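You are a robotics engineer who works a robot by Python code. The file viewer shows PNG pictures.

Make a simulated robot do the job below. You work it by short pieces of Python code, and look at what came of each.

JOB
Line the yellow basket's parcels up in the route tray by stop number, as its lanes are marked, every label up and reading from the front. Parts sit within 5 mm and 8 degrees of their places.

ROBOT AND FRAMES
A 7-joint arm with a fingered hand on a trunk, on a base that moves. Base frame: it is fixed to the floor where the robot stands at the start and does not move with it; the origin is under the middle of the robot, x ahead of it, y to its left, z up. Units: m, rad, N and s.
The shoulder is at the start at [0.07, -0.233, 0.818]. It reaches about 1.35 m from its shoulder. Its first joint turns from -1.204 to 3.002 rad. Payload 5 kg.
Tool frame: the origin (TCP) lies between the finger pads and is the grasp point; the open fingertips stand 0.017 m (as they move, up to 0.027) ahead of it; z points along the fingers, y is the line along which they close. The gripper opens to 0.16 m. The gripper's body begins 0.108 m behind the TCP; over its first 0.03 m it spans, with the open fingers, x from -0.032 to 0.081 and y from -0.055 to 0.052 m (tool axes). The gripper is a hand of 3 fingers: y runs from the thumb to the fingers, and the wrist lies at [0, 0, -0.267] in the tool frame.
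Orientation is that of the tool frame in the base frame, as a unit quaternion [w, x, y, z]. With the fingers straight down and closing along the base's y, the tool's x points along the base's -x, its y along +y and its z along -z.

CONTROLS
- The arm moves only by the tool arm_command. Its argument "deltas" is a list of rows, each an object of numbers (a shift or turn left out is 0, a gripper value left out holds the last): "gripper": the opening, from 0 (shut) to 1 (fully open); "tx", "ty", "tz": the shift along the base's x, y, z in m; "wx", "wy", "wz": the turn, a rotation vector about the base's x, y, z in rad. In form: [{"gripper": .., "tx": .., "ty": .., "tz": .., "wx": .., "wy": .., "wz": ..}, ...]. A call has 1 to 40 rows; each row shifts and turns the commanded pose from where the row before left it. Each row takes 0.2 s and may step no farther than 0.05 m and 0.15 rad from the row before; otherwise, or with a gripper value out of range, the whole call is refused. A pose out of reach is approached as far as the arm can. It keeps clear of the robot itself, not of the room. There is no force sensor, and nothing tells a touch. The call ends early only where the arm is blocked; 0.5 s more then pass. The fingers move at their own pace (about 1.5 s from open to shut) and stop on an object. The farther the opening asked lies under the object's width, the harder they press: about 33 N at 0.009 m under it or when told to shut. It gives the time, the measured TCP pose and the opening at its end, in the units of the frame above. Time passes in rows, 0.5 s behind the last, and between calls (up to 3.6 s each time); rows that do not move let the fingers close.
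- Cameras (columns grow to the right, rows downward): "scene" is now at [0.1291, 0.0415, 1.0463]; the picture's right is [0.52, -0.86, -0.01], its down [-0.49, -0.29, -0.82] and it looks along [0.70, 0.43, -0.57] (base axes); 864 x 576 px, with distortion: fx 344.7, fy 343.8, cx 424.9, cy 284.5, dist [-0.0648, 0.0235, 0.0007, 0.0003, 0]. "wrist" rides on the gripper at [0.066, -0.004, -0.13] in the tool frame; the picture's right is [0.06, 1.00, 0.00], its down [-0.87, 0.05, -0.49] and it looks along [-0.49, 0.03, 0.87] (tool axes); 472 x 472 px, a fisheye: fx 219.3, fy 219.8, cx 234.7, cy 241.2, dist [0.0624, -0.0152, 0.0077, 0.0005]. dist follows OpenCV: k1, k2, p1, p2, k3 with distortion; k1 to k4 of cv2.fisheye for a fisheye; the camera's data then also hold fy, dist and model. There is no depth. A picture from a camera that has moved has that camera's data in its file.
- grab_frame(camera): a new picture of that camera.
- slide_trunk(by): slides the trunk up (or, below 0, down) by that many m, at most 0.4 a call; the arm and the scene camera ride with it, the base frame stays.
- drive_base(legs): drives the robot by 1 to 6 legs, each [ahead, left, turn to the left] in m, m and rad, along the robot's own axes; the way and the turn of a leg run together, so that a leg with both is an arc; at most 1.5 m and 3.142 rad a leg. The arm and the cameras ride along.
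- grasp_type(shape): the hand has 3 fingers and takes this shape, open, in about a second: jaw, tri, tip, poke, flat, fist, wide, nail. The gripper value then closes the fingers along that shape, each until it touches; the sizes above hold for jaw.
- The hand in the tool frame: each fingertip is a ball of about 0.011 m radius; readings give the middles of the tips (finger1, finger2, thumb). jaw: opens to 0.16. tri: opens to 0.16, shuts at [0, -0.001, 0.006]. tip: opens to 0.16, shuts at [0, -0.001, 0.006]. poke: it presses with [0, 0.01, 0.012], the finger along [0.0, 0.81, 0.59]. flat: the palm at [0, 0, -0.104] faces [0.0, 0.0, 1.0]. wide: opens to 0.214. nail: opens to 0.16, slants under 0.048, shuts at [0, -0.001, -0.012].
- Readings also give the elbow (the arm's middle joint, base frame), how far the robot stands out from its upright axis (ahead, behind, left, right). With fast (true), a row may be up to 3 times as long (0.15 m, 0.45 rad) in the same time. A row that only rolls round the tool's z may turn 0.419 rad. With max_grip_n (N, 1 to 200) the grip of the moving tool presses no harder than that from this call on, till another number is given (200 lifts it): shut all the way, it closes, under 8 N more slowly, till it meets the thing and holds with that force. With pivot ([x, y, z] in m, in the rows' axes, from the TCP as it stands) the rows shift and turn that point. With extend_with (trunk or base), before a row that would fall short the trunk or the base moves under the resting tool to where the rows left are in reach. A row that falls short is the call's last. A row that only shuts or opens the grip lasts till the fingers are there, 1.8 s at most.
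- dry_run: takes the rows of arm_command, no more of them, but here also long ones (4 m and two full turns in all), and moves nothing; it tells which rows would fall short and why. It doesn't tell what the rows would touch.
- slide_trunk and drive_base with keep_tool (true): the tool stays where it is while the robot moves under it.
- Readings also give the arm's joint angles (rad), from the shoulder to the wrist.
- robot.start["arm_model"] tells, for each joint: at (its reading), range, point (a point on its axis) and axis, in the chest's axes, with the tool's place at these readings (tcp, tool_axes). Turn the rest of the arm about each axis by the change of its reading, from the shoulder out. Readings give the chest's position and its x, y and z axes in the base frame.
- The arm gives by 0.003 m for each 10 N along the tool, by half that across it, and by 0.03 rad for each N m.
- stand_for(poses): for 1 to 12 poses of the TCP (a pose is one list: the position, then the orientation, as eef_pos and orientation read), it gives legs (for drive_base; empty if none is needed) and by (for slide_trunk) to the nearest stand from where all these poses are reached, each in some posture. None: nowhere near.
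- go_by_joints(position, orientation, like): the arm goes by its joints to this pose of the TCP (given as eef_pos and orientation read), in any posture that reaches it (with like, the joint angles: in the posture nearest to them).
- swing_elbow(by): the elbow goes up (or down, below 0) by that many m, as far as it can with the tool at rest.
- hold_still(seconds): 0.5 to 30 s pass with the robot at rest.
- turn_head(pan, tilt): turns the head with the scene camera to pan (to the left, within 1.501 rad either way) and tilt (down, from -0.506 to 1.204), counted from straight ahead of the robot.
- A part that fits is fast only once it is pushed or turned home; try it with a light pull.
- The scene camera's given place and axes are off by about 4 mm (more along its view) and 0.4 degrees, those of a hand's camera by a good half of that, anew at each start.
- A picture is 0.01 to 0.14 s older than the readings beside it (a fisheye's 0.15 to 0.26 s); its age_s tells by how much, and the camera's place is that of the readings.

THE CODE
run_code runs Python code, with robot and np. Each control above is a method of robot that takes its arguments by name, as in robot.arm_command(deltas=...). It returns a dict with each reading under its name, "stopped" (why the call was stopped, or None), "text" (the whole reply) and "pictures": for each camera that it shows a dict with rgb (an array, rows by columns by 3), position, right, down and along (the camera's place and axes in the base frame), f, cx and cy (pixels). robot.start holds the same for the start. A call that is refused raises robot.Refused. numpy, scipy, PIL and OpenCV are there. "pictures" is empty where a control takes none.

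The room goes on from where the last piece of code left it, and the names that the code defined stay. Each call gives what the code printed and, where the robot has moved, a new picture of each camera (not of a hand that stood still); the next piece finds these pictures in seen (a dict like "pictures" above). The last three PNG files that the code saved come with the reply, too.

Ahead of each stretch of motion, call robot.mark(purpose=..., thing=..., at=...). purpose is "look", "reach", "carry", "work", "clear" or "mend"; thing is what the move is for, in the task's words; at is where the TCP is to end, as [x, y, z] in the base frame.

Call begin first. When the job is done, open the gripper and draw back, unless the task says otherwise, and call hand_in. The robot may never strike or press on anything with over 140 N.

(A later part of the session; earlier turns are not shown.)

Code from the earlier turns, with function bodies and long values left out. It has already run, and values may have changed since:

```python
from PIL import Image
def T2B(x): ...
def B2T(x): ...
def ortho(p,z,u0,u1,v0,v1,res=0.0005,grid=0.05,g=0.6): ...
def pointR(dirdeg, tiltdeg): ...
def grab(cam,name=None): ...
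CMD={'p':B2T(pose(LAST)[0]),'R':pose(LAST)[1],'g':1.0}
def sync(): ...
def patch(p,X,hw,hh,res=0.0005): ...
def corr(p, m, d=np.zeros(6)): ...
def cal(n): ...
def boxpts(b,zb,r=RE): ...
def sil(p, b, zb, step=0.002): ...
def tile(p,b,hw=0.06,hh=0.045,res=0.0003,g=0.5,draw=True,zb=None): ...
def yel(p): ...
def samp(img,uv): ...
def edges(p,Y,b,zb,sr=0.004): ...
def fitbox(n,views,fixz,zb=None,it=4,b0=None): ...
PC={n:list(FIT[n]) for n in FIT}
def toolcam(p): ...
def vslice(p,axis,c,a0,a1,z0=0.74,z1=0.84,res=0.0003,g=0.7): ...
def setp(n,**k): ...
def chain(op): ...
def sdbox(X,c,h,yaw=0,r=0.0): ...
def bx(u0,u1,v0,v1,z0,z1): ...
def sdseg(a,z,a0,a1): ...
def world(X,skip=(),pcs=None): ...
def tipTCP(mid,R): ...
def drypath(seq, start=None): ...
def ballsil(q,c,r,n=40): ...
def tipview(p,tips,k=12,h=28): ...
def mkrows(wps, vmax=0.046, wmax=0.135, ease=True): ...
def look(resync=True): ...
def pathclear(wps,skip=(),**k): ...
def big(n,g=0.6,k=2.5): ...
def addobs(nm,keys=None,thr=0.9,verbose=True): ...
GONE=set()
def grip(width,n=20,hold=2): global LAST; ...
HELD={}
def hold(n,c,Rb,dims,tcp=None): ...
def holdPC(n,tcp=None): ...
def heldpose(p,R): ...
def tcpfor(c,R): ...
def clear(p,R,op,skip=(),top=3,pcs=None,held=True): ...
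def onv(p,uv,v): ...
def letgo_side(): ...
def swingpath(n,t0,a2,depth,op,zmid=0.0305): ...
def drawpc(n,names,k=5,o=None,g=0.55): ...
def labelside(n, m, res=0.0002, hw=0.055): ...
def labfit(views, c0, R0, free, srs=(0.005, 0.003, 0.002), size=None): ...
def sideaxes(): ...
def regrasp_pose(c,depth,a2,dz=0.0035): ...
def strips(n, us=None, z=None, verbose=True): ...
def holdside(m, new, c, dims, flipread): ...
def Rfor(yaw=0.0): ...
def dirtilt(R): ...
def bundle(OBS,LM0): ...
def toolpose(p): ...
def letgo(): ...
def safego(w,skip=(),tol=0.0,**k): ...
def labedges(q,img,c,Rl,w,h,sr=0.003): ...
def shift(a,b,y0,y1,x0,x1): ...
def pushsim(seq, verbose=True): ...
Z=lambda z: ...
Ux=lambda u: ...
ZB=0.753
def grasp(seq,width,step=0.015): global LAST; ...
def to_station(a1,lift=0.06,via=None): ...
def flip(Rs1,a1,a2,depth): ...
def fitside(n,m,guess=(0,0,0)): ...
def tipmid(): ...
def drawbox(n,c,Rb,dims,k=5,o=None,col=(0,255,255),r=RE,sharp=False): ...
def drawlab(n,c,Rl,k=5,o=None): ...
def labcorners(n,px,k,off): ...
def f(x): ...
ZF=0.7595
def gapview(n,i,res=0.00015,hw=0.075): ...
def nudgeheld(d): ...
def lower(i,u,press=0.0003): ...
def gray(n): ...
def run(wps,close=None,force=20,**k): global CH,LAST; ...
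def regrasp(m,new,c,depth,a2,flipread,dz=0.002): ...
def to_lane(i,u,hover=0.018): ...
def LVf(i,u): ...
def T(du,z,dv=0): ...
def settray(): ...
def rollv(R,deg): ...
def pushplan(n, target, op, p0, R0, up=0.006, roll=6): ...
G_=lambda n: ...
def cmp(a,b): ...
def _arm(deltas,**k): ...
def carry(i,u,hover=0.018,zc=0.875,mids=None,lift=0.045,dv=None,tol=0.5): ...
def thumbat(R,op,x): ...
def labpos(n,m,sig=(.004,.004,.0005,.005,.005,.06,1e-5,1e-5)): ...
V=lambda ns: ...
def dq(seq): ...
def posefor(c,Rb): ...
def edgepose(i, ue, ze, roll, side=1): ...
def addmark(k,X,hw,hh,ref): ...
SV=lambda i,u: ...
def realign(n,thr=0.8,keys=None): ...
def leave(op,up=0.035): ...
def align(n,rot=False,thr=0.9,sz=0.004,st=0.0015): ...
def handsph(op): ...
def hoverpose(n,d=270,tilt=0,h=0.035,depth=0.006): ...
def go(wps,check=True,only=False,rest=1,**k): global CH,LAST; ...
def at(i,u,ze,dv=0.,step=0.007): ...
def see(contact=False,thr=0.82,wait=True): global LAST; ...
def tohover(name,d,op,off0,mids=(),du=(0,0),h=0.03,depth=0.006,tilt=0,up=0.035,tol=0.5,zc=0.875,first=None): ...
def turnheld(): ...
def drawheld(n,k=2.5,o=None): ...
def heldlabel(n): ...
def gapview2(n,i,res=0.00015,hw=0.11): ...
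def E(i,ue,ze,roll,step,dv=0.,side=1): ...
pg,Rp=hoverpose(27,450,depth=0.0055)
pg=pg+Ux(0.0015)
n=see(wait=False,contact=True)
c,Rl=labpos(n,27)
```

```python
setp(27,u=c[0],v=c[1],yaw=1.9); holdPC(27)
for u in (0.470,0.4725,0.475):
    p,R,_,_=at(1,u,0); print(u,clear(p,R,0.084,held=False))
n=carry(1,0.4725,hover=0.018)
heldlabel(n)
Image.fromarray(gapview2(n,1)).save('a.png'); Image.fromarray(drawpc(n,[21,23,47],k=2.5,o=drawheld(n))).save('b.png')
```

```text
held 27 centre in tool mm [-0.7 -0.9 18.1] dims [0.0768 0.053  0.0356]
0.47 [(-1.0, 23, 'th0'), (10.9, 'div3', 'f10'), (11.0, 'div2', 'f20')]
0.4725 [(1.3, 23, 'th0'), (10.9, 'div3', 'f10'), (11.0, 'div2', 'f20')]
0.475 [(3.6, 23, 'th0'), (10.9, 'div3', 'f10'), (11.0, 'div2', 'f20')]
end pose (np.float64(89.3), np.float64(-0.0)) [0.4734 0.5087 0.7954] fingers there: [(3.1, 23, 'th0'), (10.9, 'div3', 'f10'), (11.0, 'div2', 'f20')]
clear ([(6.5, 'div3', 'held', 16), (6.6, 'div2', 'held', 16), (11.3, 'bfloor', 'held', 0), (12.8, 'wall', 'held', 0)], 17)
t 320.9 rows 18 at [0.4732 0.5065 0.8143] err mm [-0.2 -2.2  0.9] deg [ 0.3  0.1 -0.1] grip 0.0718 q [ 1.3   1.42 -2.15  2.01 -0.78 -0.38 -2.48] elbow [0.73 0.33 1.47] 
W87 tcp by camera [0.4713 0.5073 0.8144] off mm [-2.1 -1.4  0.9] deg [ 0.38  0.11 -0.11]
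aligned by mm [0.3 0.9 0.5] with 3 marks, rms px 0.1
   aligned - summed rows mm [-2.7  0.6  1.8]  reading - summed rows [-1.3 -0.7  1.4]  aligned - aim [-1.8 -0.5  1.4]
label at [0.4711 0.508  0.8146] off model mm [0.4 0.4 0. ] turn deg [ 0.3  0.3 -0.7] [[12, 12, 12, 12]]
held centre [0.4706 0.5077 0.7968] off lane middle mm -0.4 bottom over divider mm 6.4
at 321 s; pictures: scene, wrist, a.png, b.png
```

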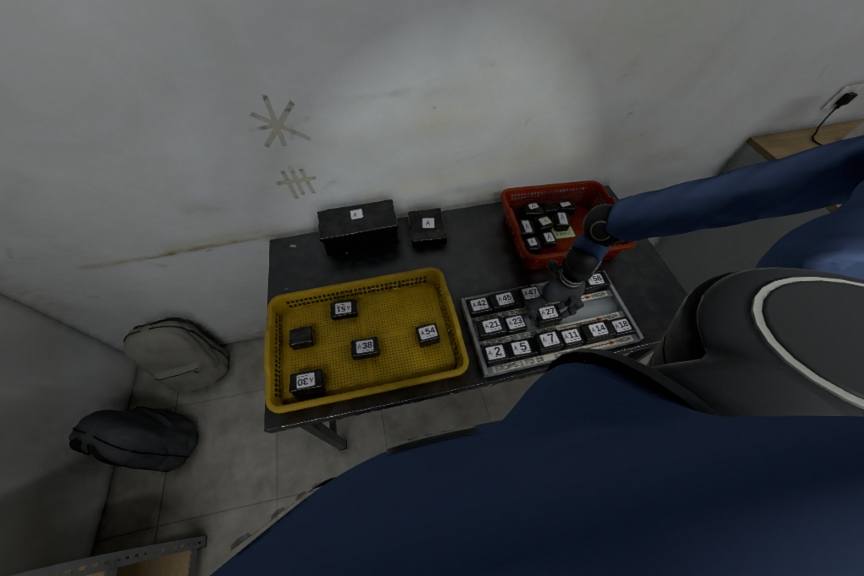

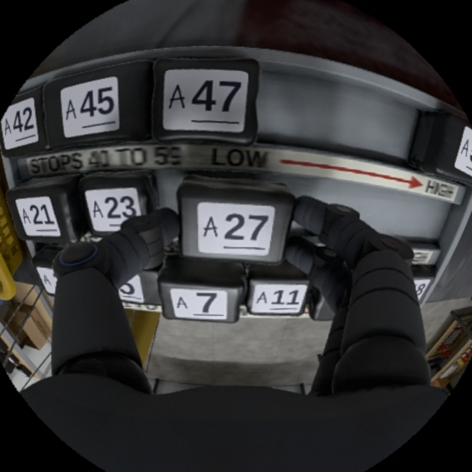

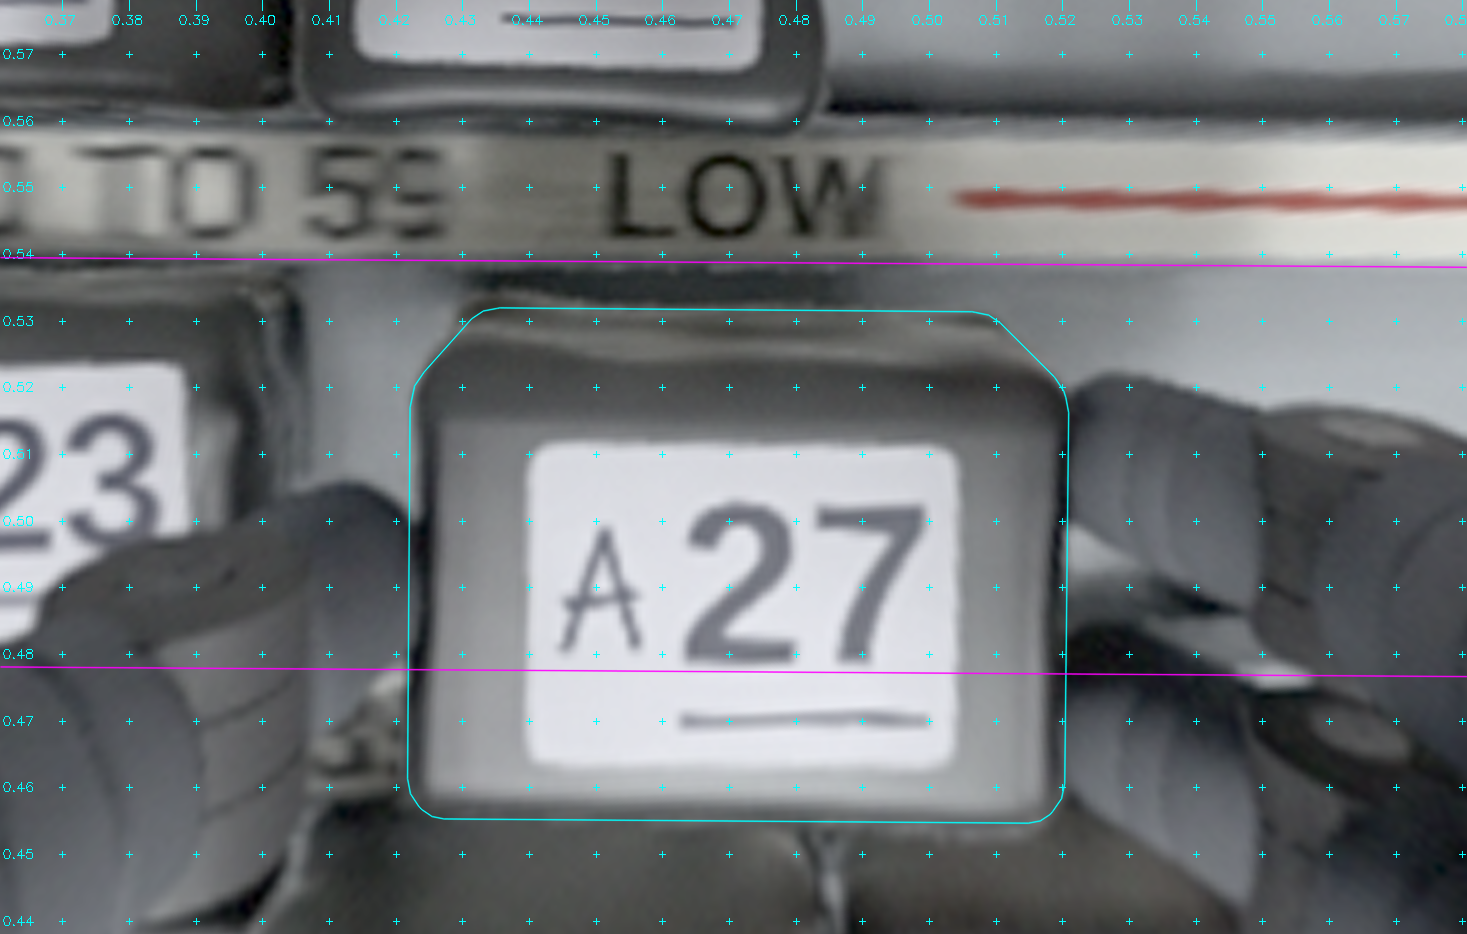

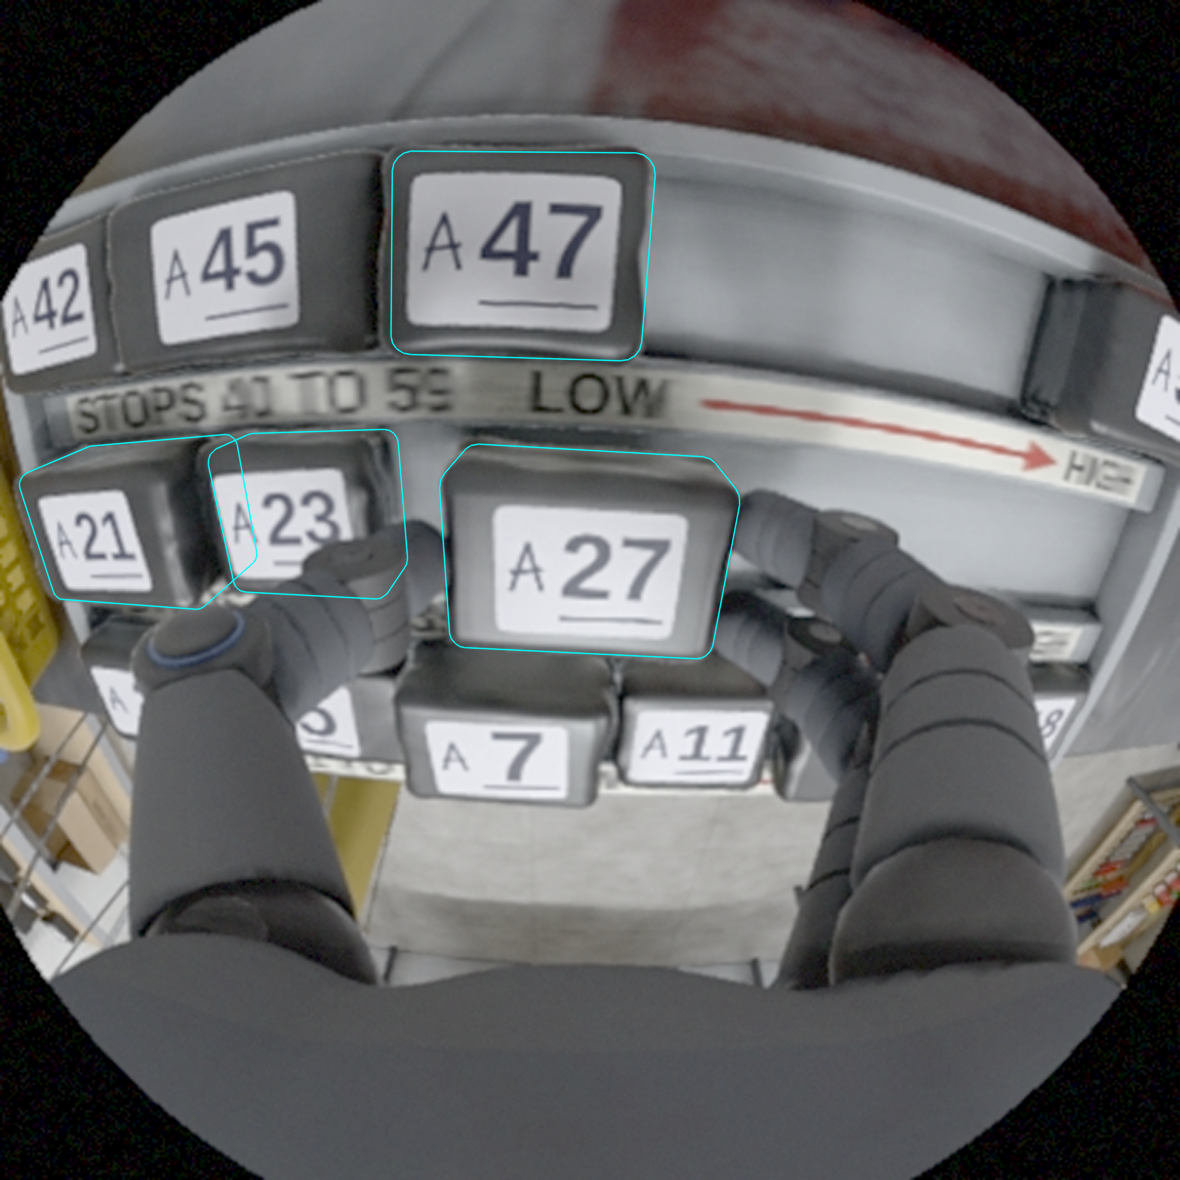

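```python
nudgeheld([0.0004,0.0004,0])
robot.mark(purpose='carry',thing='parcel 27',at=T2B(at(1,0.4725,0)[0]).round(3).tolist())
go([at(1,0.4725,0.010,0.0005,0.009),at(1,0.4725,0.0003,0.0005,0.006)],ease=False)
n=see(contact=True); heldlabel(n)
Image.fromarray(drawpc(n,[21,23,47],k=2.5,o=drawheld(n))).save('b.png')
```

```text
t 322.4 rows 5 at [0.4742 0.5069 0.7953] err mm [ 1.2 -1.9 -0.4] deg [-0.2  0.1  0.4] grip 0.0718 q [ 1.27  1.4  -2.16  1.98 -0.75 -0.37 -2.49] elbow [0.73 0.34 1.46] 
W88 tcp by camera [0.4733 0.5069 0.7952] off mm [ 0.3 -2.  -0.6] deg [-0.15 -0.12  0.31]
aligned by mm [ 2.3  1.  -1.8] with 3 marks, rms px 0.36
   aligned - summed rows mm [-0.1 -0.4 -0.6]  reading - summed rows [-1.6 -1.3  1.4]  aligned - aim [ 2.6 -1.  -2.4]
label at [0.4752 0.5075 0.7933] off model mm [ 0.2 -0.1  0.2] turn deg [ 0.  -0.1 -0.1] [[12, 12, 12, 11]]
at 323 s; pictures: scene, wrist, b.png
```

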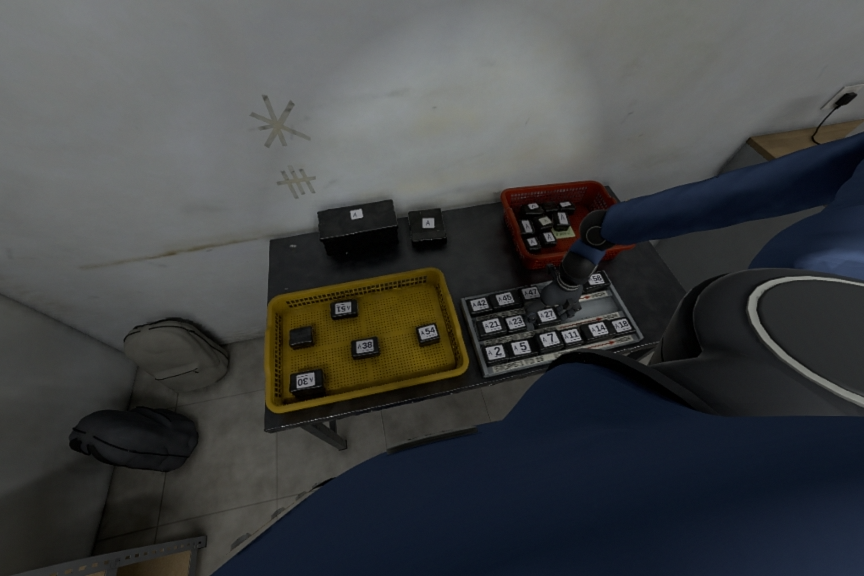

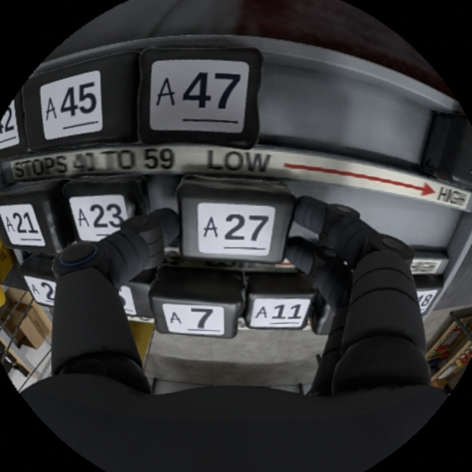

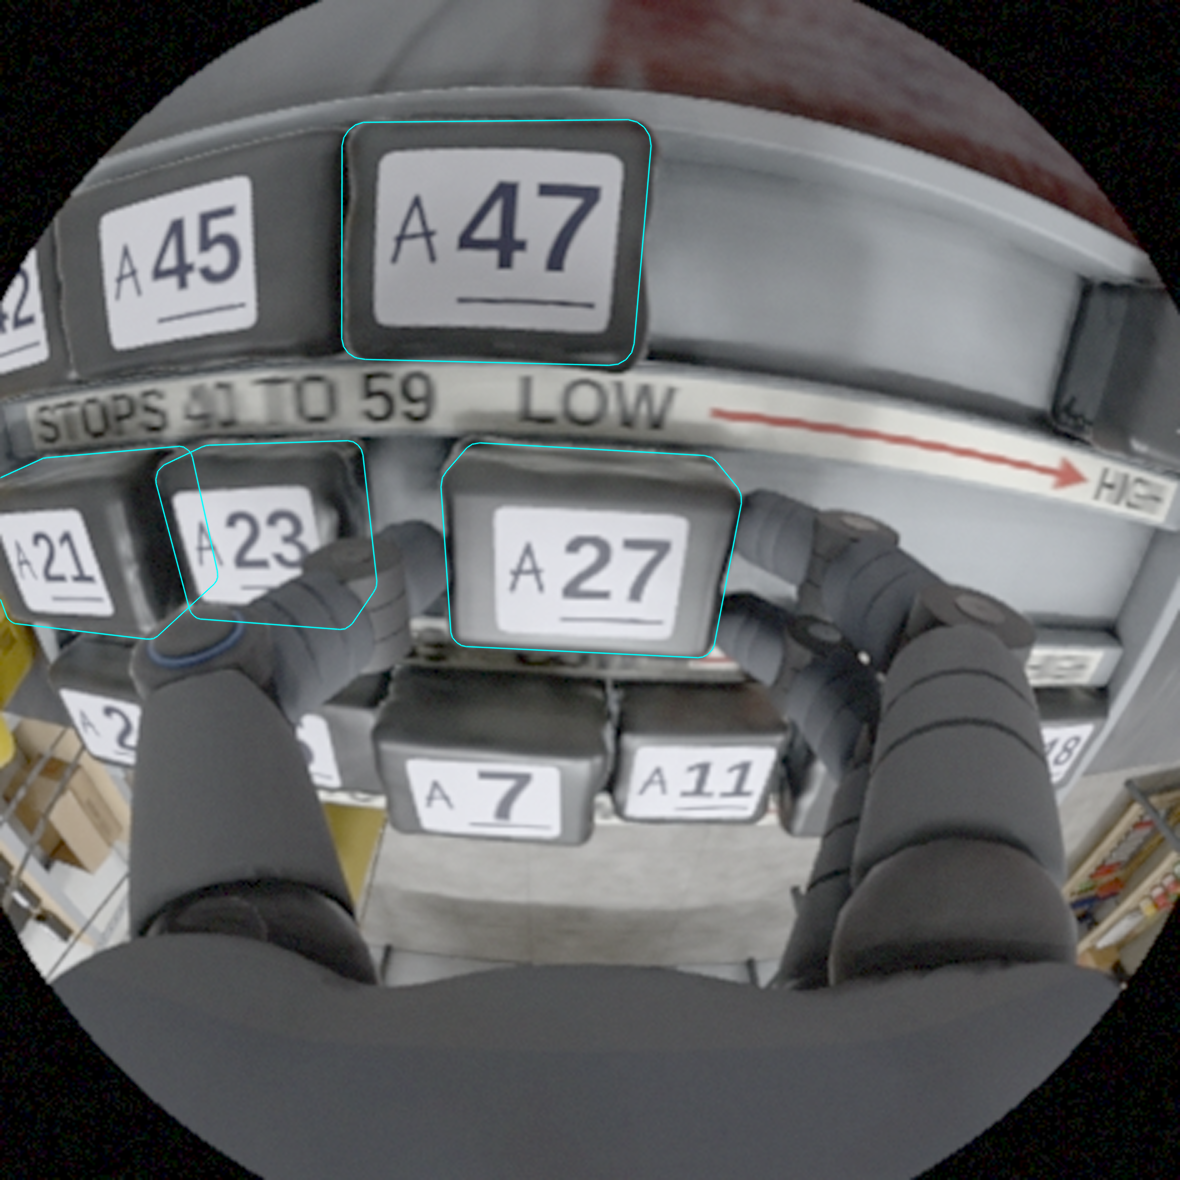

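```python
svP={k:list(v) for k,v in PC.items()}; svH=dict(HELD)
letgo(); print(PC[27]); p0=CMD['p'].copy(); R0=CMD['R']
for up,roll in ((0.008,14),(0.006,12)):
    seq,o=pushplan(27,0.4372,0.084,p0,R0,up,roll)
    pcs={k:list(v) for k,v in o.items()}; pcs[23][0]=0.3675; pcs[21][0]=0.295
    print(up,roll,[s[0].round(4) for s in seq],clear(seq[-1][0],seq[-1][1],0.084,pcs=pcs,top=6))
    P,r,tag=handsph(0.084); X=seq[-1][0]+B2T(P@seq[-1][1].T); print({t:X[tag.index(t)].round(4) for t in ('th0','f10','f20')})
PC.clear(); PC.update(svP); HELD.update(svH)
```

```text
[np.float64(0.4725), np.float64(0.5085814999999999), np.float64(-0.379999999999999), np.float64(0.0768), np.float64(0.053), np.float64(0.79513728871963)]
  leg (0, 27, 'f2') pushed -0.2 mm, steepest contact 0 deg, leg dz 8 mm
  leg (1, 27, 'f2') pushed -35.2 mm, steepest contact 0 deg, leg dz 0 mm
  static {}
{27: np.float64(0.4371)}
0.008 14 [array([0.473 , 0.5088, 0.7957]), array([0.473 , 0.5088, 0.8037]), array([0.4379, 0.5088, 0.8037])] [(0.1, 27, 'f20'), (7.9, 'div3', 'f10'), (8.1, 'div2', 'f20'), (10.3, 23, 'th0'), (14.8, 'trayfloor', 'f10'), (24.3, 'table', 'f10')]
{'th0': array([0.3834, 0.5095, 0.8118]), 'f10': array([0.4869, 0.5232, 0.7853]), 'f20': array([0.4865, 0.4932, 0.7854])}
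  leg (1, 27, 'f2') pushed -35.4 mm, steepest contact 0 deg, leg dz 0 mm
  static {}
{27: np.float64(0.4371)}
0.006 12 [array([0.473 , 0.5088, 0.7957]), array([0.473 , 0.5088, 0.8017]), array([0.4373, 0.5088, 0.8017])] [(0.1, 27, 'f20'), (6.3, 23, 'th0'), (7.7, 'div3', 'f10'), (7.9, 'div2', 'f20'), (14.6, 'trayfloor', 'f10'), (24.1, 'table', 'f10')]
{'th0': array([0.3826, 0.5095, 0.8078]), 'f10': array([0.4869, 0.5232, 0.7851]), 'f20': array([0.4865, 0.4932, 0.7851])}
at 323 s; pictures: none, as the robot has not moved
```

```python
leave(0.084); p0=CMD['p'].copy(); R0=CMD['R']
seq,o=pushplan(27,0.4367,0.084,p0,R0,0.008,14)
robot.mark(purpose='work',thing='parcel 27, slid up to 23',at=T2B(seq[-1][0]).round(3).tolist())
go([(seq[1][0],seq[1][1],None,0.01),(seq[2][0]+Ux(0.008),seq[2][1],None,0.010),(seq[2][0],seq[2][1],None,0.004)],ease=False)
setp(27,u=0.4372); setp(23,u=0.3677); setp(21,u=0.295)
n=see(contact=True)
for m in (27,23): labpos(n,m)
Image.fromarray(drawpc(n,[21,23,27,47],k=2.5)).save('b.png')
```

```text
t 323.9 grip 0.0836 tips [[0.0145, 0.0527, 0.0057], [-0.0151, 0.0523, 0.0062], [0.0, -0.0542, 0.0052]] 
  leg (0, 27, 'f2') pushed -0.2 mm, steepest contact 0 deg, leg dz 8 mm
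  leg (1, 27, 'f2') pushed -35.6 mm, steepest contact 0 deg, leg dz 0 mm
  static {}
{27: np.float64(0.4367)}
t 325.7 rows 8 at [0.4389 0.5066 0.8043] err mm [ 1.6 -2.2  0.6] deg [-0.1 -0.3  0.4] grip 0.0837 q [ 1.23  1.45 -2.12  1.96 -0.6  -0.14 -2.6 ] elbow [0.74 0.31 1.47] 
W89 tcp by camera [0.4386 0.5066 0.8039] off mm [ 1.3 -2.3  0.2] deg [-0.08 -0.34  0.37]
aligned by mm [1.4 0.9 0.2] with 1 marks, rms px 0.03
   aligned - summed rows mm [-0.  -0.8  2.2]  reading - summed rows [-1.  -1.5  2.3]  aligned - aim [ 2.6 -1.4  0.4]
27 label [0.4395 0.5068 0.7962] turn [-0.   0.1  0.7] [[12, 12, 12, 12]]
23 label [0.3702 0.509  0.7907] turn [0.  0.2 2.1] [[12, 10, 12, 2]]
at 326 s; pictures: scene, wrist, b.png
```

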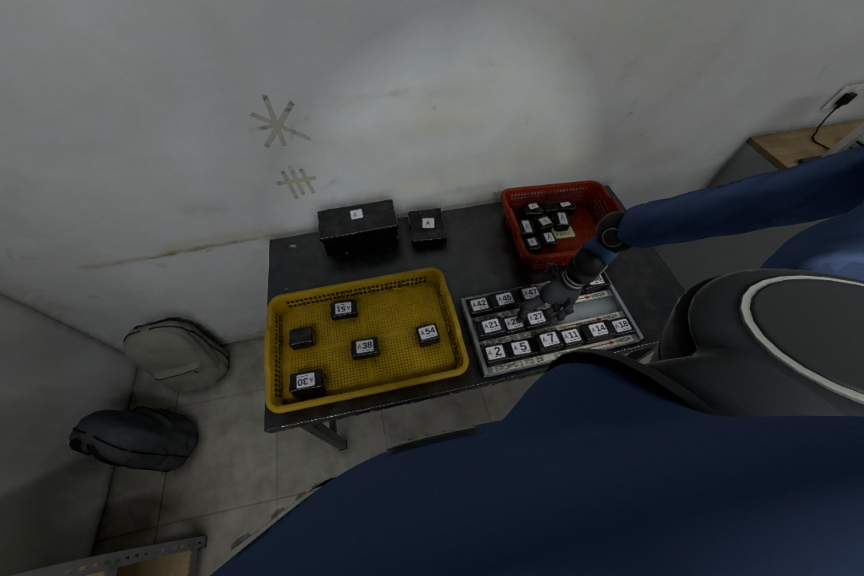

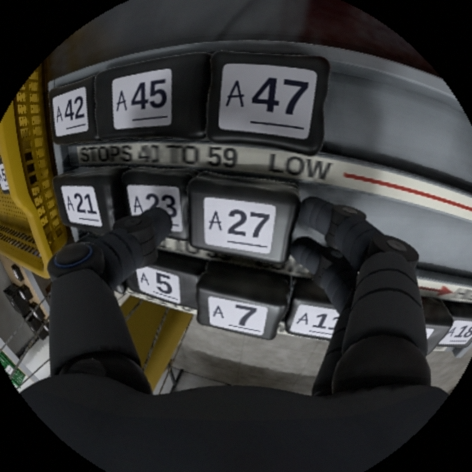

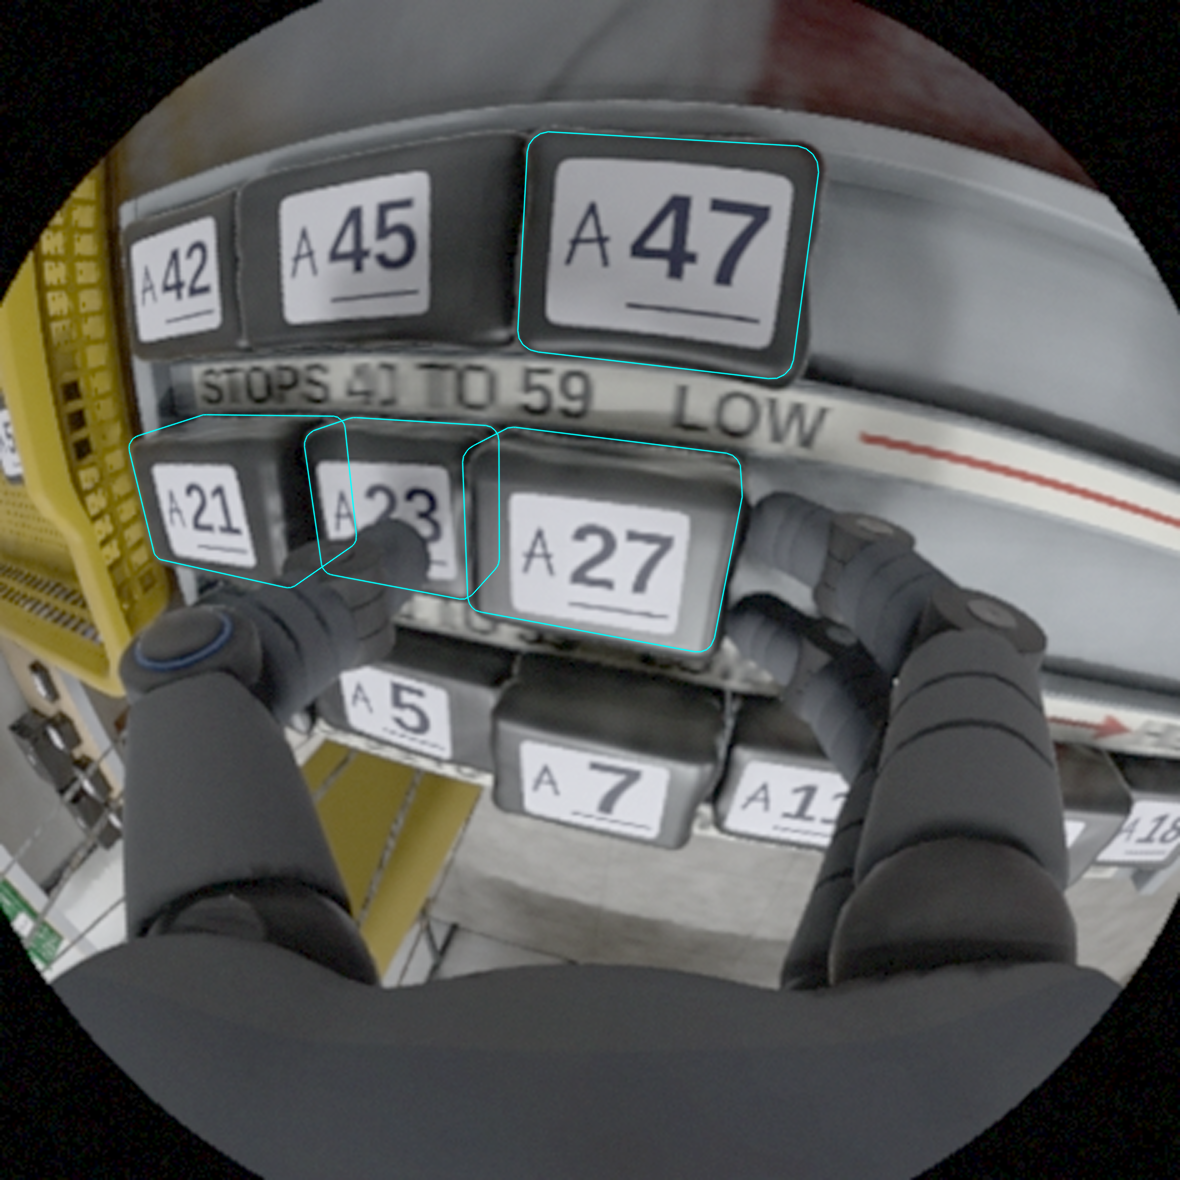

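```python
for m in (21,42,45,47,7,5):
    print(PC[m][0],end=' ');labpos(n,m)
o=ortho(cal(n),0.7843,0.23,0.42,0.46,0.63,res=0.0002,grid=0.01,g=0.55); Image.fromarray(o).save('a.png')
s=grab('scene','S90'); print(type(s))
```

```text
0.295 21 label [0.2979 0.5091 0.8048] turn [-0.   0.1  1.6] [[11, 9, 12, 12]]
0.2892 42 label [0.2877 0.5899 0.7944] turn [ 0.  -0.1  0.7] [[12, 12, 12, 12]]
0.3717 45 label [0.3692 0.5889 0.7986] turn [0.  0.1 0.6] [[12, 12, 12, 12]]
0.4503 47 label [0.4519 0.5865 0.8065] turn [ 0.   0.1 -1.6] [[12, 12, 12, 12]]
0.4472 7 label [0.446  0.429  0.8066] turn [ 0.1 -0.   1.7] [[12, 12, 12, 11]]
0.3647 5 label [0.3621 0.4286 0.7902] turn [-0.3  0.2 -3. ] [[12, 10, 10, 11]]
<class 'dict'>
at 326 s; pictures: a.png
```

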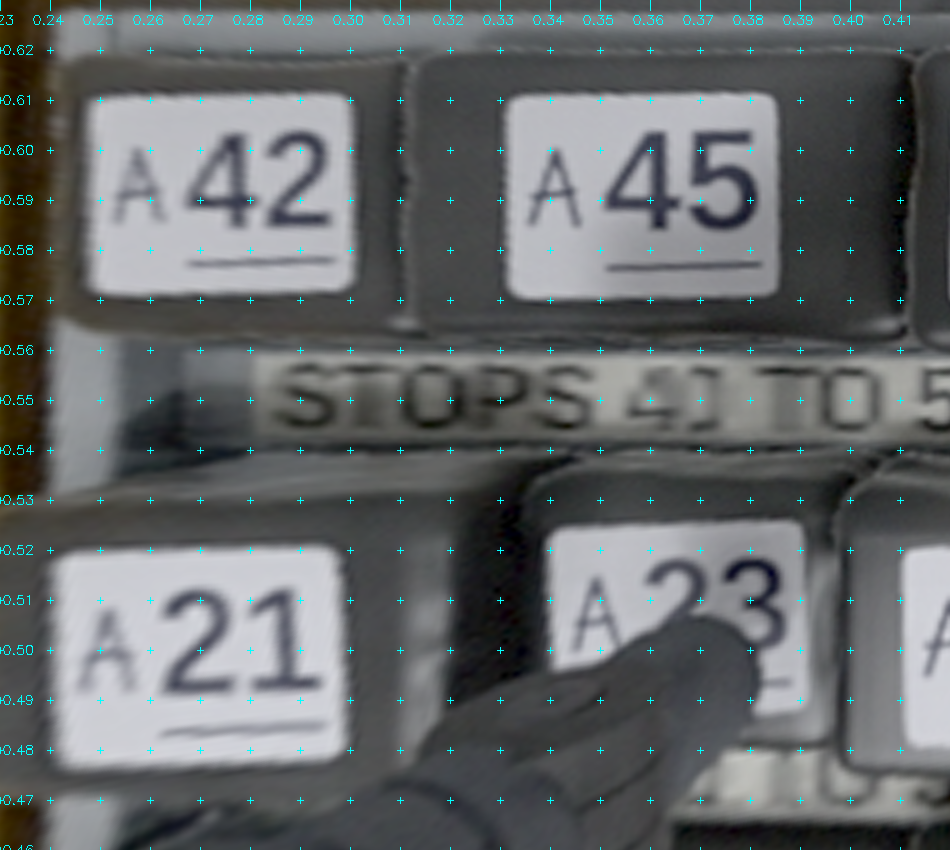

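```python
robot.mark(purpose='work',thing='parcel 27, slid up to 23',at=T2B(CMD['p']+Ux(-0.003)).round(3).tolist())
go([(CMD['p']+Ux(-0.003),CMD['R'],None,0.004)],ease=False)
n=see(contact=True)
for m in (27,23,21,42,45,47): labpos(n,m)
Image.fromarray(drawpc(n,[21,23,27,47],k=2.5)).save('b.png')
```

```text
t 326.8 rows 2 at [0.4352 0.5082 0.803 ] err mm [ 0.9 -0.6 -0.7] deg [-0.1 -0.3  0.4] grip 0.0837 q [ 1.23  1.45 -2.12  1.96 -0.6  -0.14 -2.59] elbow [0.74 0.31 1.47] 
W90 tcp by camera [0.434  0.5056 0.8035] off mm [-0.4 -3.3 -0.3] deg [-0.09 -0.19  0.36]
aligned by mm [2.9 2.7 0.4] with 1 marks, rms px 0.08
   aligned - summed rows mm [-0.2  0.   2. ]  reading - summed rows [-1.7 -0.   1.1]  aligned - aim [ 2.5 -0.6  0.1]
27 label [0.4367 0.5073 0.796 ] turn [0.  0.1 1.3] [[12, 12, 12, 12]]
23 label [0.3676 0.5092 0.7907] turn [0.  0.2 2.4] [[12, 9, 12, 2]]
21 label [0.2952 0.5089 0.8048] turn [-0.   0.1  2.1] [[12, 9, 12, 12]]
42 label [0.2876 0.5898 0.7944] turn [-0.   0.   0.8] [[12, 12, 12, 12]]
45 label [0.3692 0.5888 0.7985] turn [-0.   0.2  0.6] [[12, 12, 12, 12]]
47 label [0.4518 0.5864 0.8062] turn [ 0.   0.  -1.6] [[12, 12, 12, 12]]
at 327 s; pictures: scene, wrist, b.png
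```

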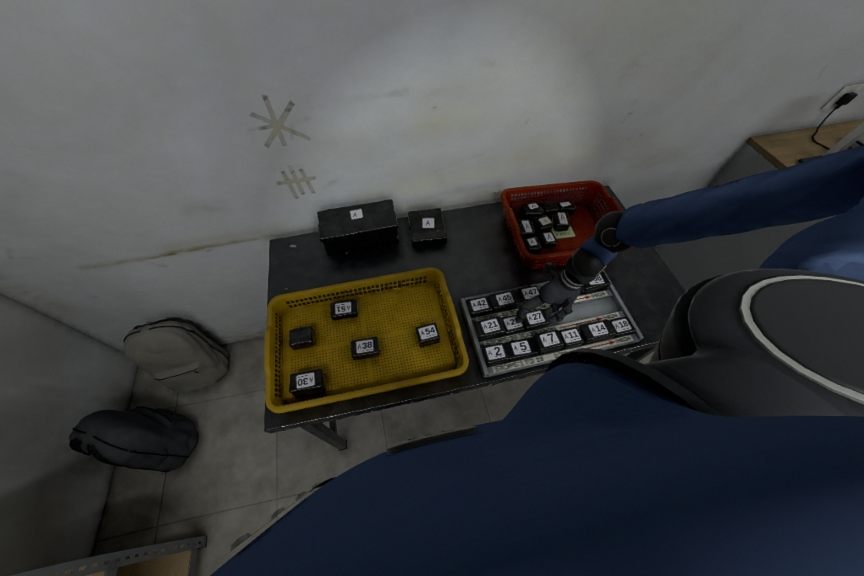

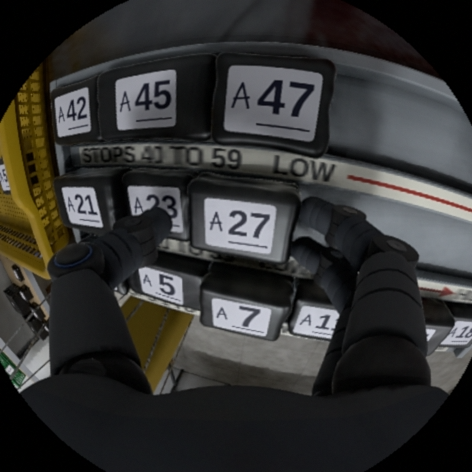

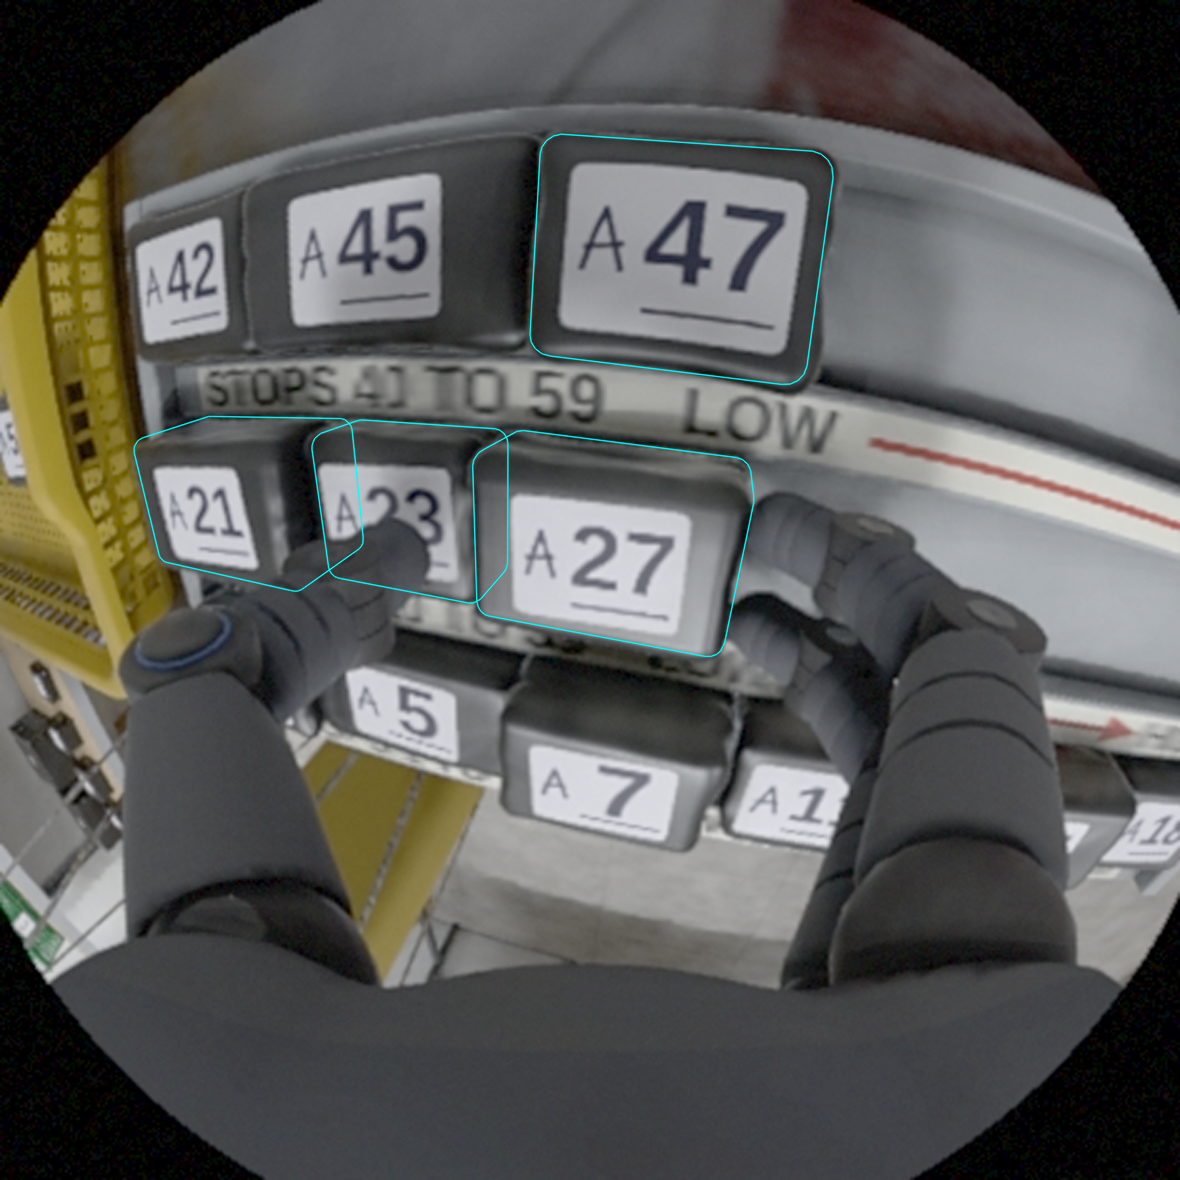

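```python
setp(27,u=0.4367,v=0.5075,yaw=1.0); setp(23,u=0.3676,v=0.509); setp(21,u=0.295); setp(47,u=0.4512,v=0.587,top=0.805)
H=PC[51][5]-ZB; print(H)
for d in (270,450):
  for depth in (0.004,0.006):
    for op in (0.079,0.0855,0.088):
        best=None
        for u in np.arange(0.545,0.57,0.0005):
            R=pointR(d-0.38,0); p=tipTCP([u,LVf(2,u),ZF+H-depth],R); c=clear(p,R,op,top=3,held=False)
            if best is None or c[0][0]>best[1][0][0]: best=(u,c)
        print(d,depth,op,round(best[0],4),best[1])
P,r,tag=handsph(0.0855)
for t,p_,r_ in zip(tag,P,r):
    if t[:2] in('th','f1') : print(t,(p_*1000).round(1),round(r_*1000,1))
```

```text
0.02849999999999997
270 0.004 0.079 0.559 [(0.8, 58, 'th1'), (1.1, 47, 'f21'), (3.3, 'back', 'f20')]
270 0.004 0.0855 0.5585 [(-1.2, 47, 'f21'), (-0.7, 58, 'th1'), (3.3, 'back', 'f20')]
270 0.004 0.088 0.5585 [(-1.9, 47, 'f21'), (-1.5, 58, 'th1'), (3.3, 'back', 'f20')]
270 0.006 0.079 0.5585 [(0.4, 47, 'f21'), (0.7, 58, 'th1'), (3.3, 'back', 'f20')]
270 0.006 0.0855 0.5585 [(-1.4, 58, 'th1'), (-1.3, 47, 'f21'), (3.3, 'back', 'f20')]
270 0.006 0.088 0.5585 [(-2.3, 58, 'th1'), (-2.0, 47, 'f21'), (3.3, 'back', 'f20')]
450 0.004 0.079 0.557 [(0.7, 47, 'th1'), (0.8, 58, 'f21'), (4.0, 'back', 'f10')]
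450 0.004 0.0855 0.557 [(-1.3, 47, 'th1'), (-0.9, 58, 'f21'), (4.0, 'back', 'f10')]
450 0.004 0.088 0.5575 [(-2.0, 58, 'f21'), (-1.7, 47, 'th1'), (4.0, 'back', 'f10')]
450 0.006 0.079 0.5575 [(0.2, 58, 'f21'), (0.5, 47, 'th1'), (4.0, 'back', 'f10')]
450 0.006 0.0855 0.5575 [(-1.7, 58, 'f21'), (-1.3, 47, 'th1'), (4.0, 'back', 'f10')]
450 0.006 0.088 0.5575 [(-2.4, 58, 'f21'), (-2.2, 47, 'th1'), (4.0, 'back', 'f10')]
f10 [15.  52.6  6. ] 11.0
f10 [15.  54.2  3.7] 11.0
f10 [15.  55.8  1.4] 11.0
f10 [15.  57.5 -0.9] 11.0
f10 [15.  59.1 -3.2] 11.0
f10 [15.  60.8 -5.5] 11.0
f10 [15.  62.4 -7.8] 11.0
f10 [ 15.   64.1 -10.1] 11.0
f11 [ 15.   65.7 -12.5] 11.0
f11 [ 15.  66. -17.] 11.1
f11 [ 15.   66.2 -21.5] 11.2
f11 [ 15.   66.4 -26. ] 11.3
f11 [ 15.   66.7 -30.5] 11.4
f11 [ 15.   66.9 -35. ] 11.5
f11 [ 15.   67.1 -39.5] 11.6
f11 [ 15.   67.4 -44. ] 11.7
f11 [ 15.   67.6 -48.5] 11.8
f11 [ 15.   67.8 -53. ] 11.9
f12 [ 15.   68.1 -57.5] 12.0
f12 [ 15.   64.4 -63.3] 12.2
f12 [ 15.   60.8 -69.2] 12.5
f12 [ 15.   57.2 -75. ] 12.8
f12 [ 15.   53.5 -80.8] 13.0
f12 [ 15.   49.9 -86.6] 13.2
f12 [ 15.   46.3 -92.4] 13.5
f12 [ 15.   42.6 -98.2] 13.8
th0 [  0.  -55.6   5.4] 12.0
th0 [  0.  -56.6   2.8] 12.0
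th0 [  0.  -57.7   0.2] 12.0
th0 [  0.  -58.7  -2.5] 12.0
th0 [  0.  -59.8  -5.1] 12.0
th0 [  0.  -60.9  -7.7] 12.0
th0 [  0.  -61.9 -10.3] 12.0
th0 [  0.  -63.  -12.9] 12.0
th1 [  0.  -64.  -15.6] 12.0
th1 [  0.  -65.2 -19.9] 12.2
th1 [  0.  -66.3 -24.2] 12.4
th1 [  0.  -67.4 -28.6] 12.6
th1 [  0.  -68.5 -32.9] 12.8
th1 [  0.  -69.6 -37.3] 13.0
th1 [  0.  -70.8 -41.6] 13.2
th1 [  0.  -71.9 -46. ] 13.4
th1 [  0.  -73.  -50.3] 13.6
th1 [  0.  -74.1 -54.7] 13.8
th2 [  0.  -75.2 -59. ] 14.0
th2 [  0.  -71.  -64.6] 14.1
th2 [  0.  -66.7 -70.2] 14.2
th2 [  0.  -62.4 -75.9] 14.4
th2 [  0.  -58.1 -81.5] 14.5
th2 [  0.  -53.8 -87.1] 14.6
th2 [  0.  -49.6 -92.8] 14.8
th2 [  0.  -45.3 -98.4] 14.9
at 327 s; pictures: none, as the robot has not moved
```

```python
p0=CMD['p'].copy(); R0=CMD['R']
first=[(p0+[0.005,0,0.004],R0,None,0.01),(p0+[0.005,0,0.036],rollv(R0,-4),None,0.03)]
n=tohover(51,450,0.098,np.array([-0.001,0,0.0005]),h=0.036,first=first,depth=0.005)
Image.fromarray(drawpc(n,[51,38,'U1'],k=2.5)).save('a.png')
c,Rl=labpos(n,51)
```

```text
clear ([(-0.8, 27, 'f20', 0), (9.3, 'div3', 'f10', 0), (9.5, 'div2', 'f20', 0), (12.3, 23, 'th0', 0)], 20)
Traceback (most recent call last):
  File "code138", line 3, in <module>
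    n=tohover(51,450,0.098,np.array([-0.001,0,0.0005]),h=0.036,first=first,depth=0.005)
  File "code106", line 10, in tohover
    safego(w,tol=tol); CMD['p']=CMD['p']+off; return see()
    ~~~~~~^^^^^^^^^^^
  File "code40", line 6, in safego
    assert pc[0][0][0]>=-tol,'model says it touches'
           ^^^^^^^^^^^^^^^^^
AssertionError: model says it touches
at 327 s; pictures: none, as the robot has not moved
```

```python
n=tohover(51,450,0.098,np.array([-0.001,0,0.0005]),h=0.036,first=first,depth=0.005,tol=1.0)
Image.fromarray(drawpc(n,[51,38,'U1'],k=2.5)).save('a.png')
c,Rl=labpos(n,51)
```

```text
clear ([(-0.8, 27, 'f20', 0), (9.3, 'div3', 'f10', 0), (9.5, 'div2', 'f20', 0), (12.3, 23, 'th0', 0)], 20)
t 332.0 rows 21 at [-0.1217  0.679   0.8194] err mm [ 0.6  0.4 -0.2] deg [-0.2 -0.2  0.2] grip 0.0968 q [ 1.31  0.34 -1.92  1.59 -1.14 -0.25 -1.63] elbow [0.26 0.66 1.36] 
W91 tcp by camera [-0.1216  0.6779  0.8194] off mm [-1.  -0.   1.1] deg [-0.23 -0.15  0.14]
aligned by mm [ 1.1  1.6 -0.9] with 2 marks, rms px 0.09
   aligned - summed rows mm [-0.9  1.6  0.7]  reading - summed rows [-2.2  1.1  1.6]  aligned - aim [0.1 1.6 0.2]
51 label [-0.1219  0.6784  0.7817] turn [ 0.1 -0.  -4.2] [[12, 12, 12, 12]]
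at 332 s; pictures: scene, wrist, a.png
```

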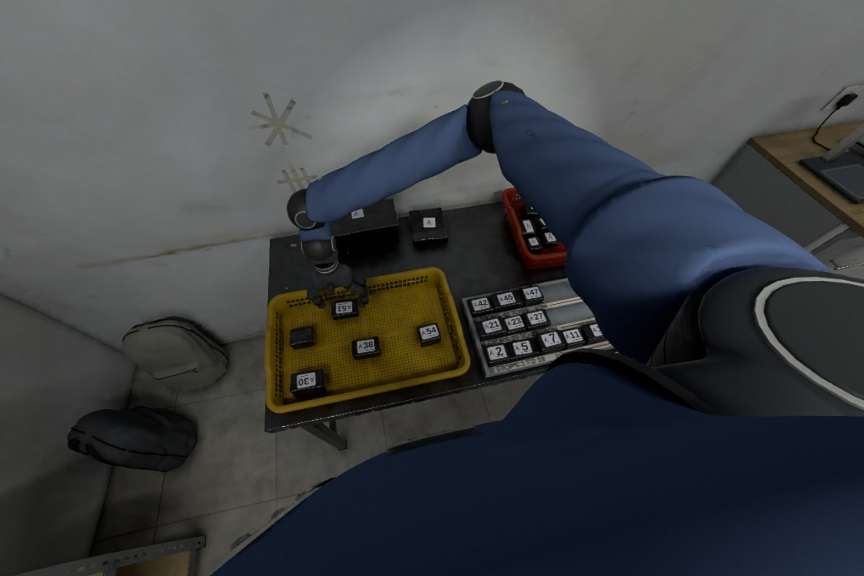

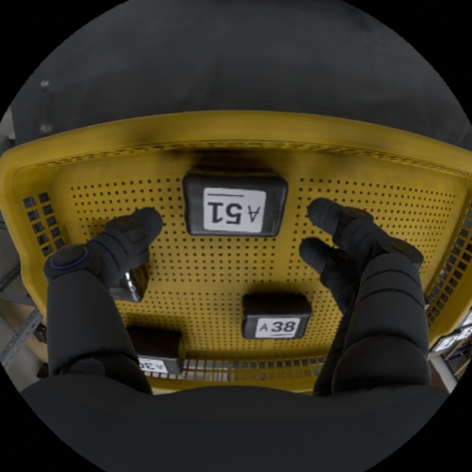

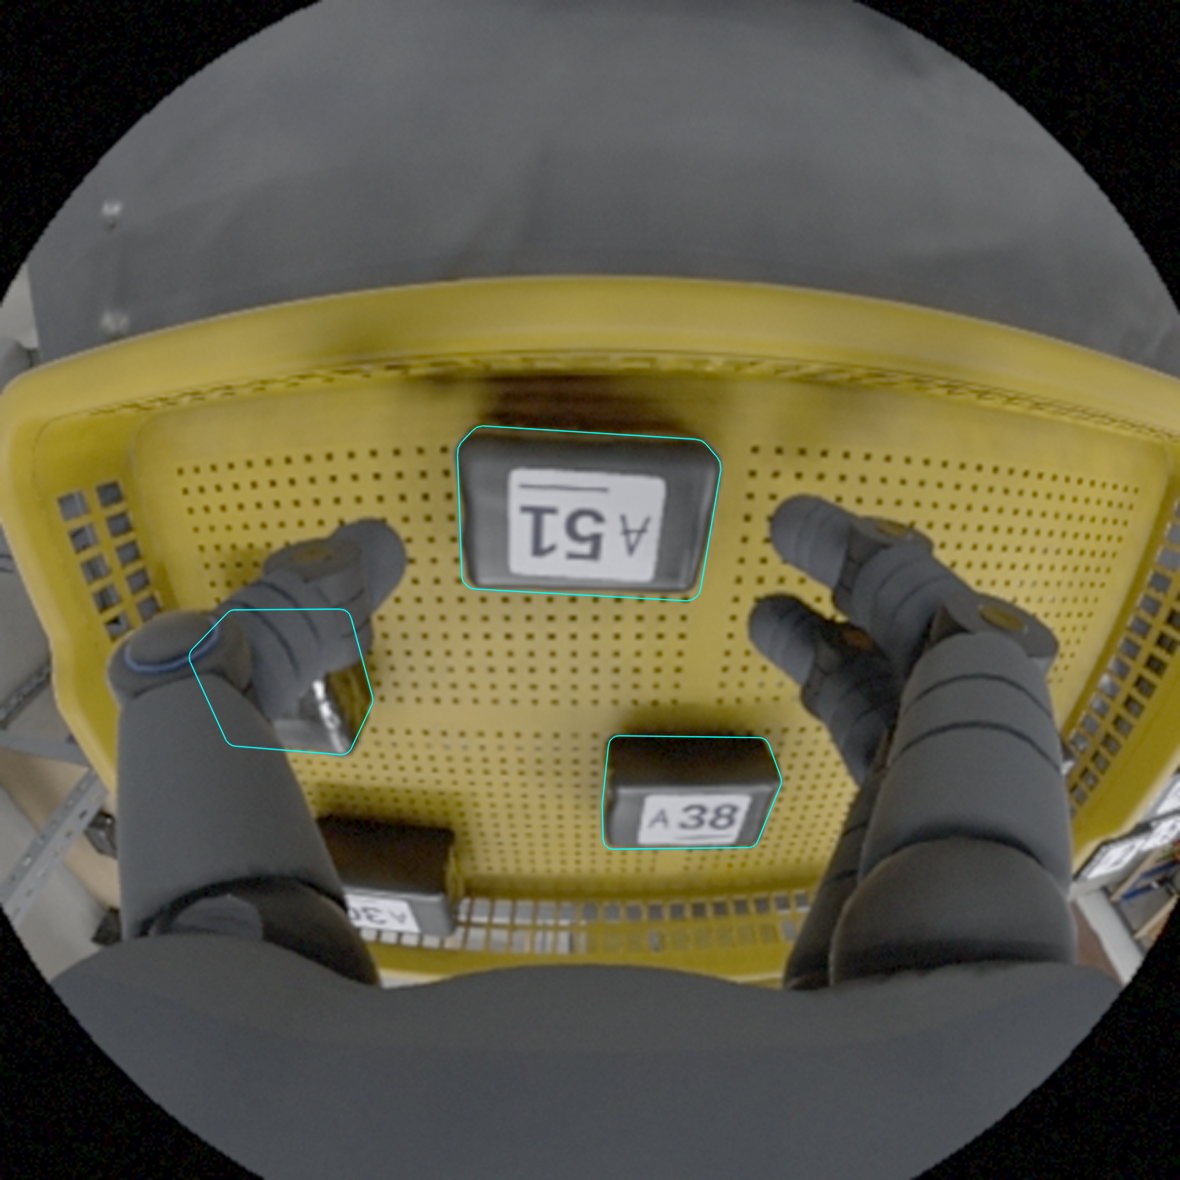

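```python
setp(51,u=c[0],v=c[1],yaw=-4.2)
pg,Rp=hoverpose(51,450,depth=0.0052); print(clear(pg,Rp,0.093))
robot.mark(purpose='reach',thing='parcel 51',at=T2B(pg).round(3).tolist())
r=run([(pg+Z(0.012),Rp,0.093,0.014),(pg,Rp,None,0.007)],close=0.073)
GONE.add(('lab',51)); n=see(wait=False,contact=True); c,Rl=labpos(n,51)
Image.fromarray(drawpc(n,[51],k=2.5)).save('a.png')
```

```text
[(4.4, 51, 'f20'), (11.7, 'bfloor', 'th0'), (14.7, 'table', 'th0')]
t 335.1 rows 7 at [-0.1232  0.6779  0.7835] grip 0.0764 tips [[15.1, 48.6, 6.5], [-14.6, 49.3, 6.1], [-0.1, -50.5, 4.9]] q [ 1.27  0.32 -1.94  1.53 -1.1  -0.27 -1.67] 
W92 tcp by camera [-0.1227  0.6762  0.7831] off mm [-1.8 -2.1  1. ] deg [-0.14 -0.08  0.18]
aligned by mm [ 1.4  1.1 -1.2] with 1 marks, rms px 0.06
   aligned - summed rows mm [-1.3  0.5  0.5]  reading - summed rows [-3.2  1.1  2.1]  aligned - aim [-0.4 -1.  -0.2]
51 label [-0.1226  0.677   0.7812] turn [ 0.1 -0.  -4.8] [[12, 12, 12, 12]]
at 335 s; pictures: scene, wrist, a.png
```

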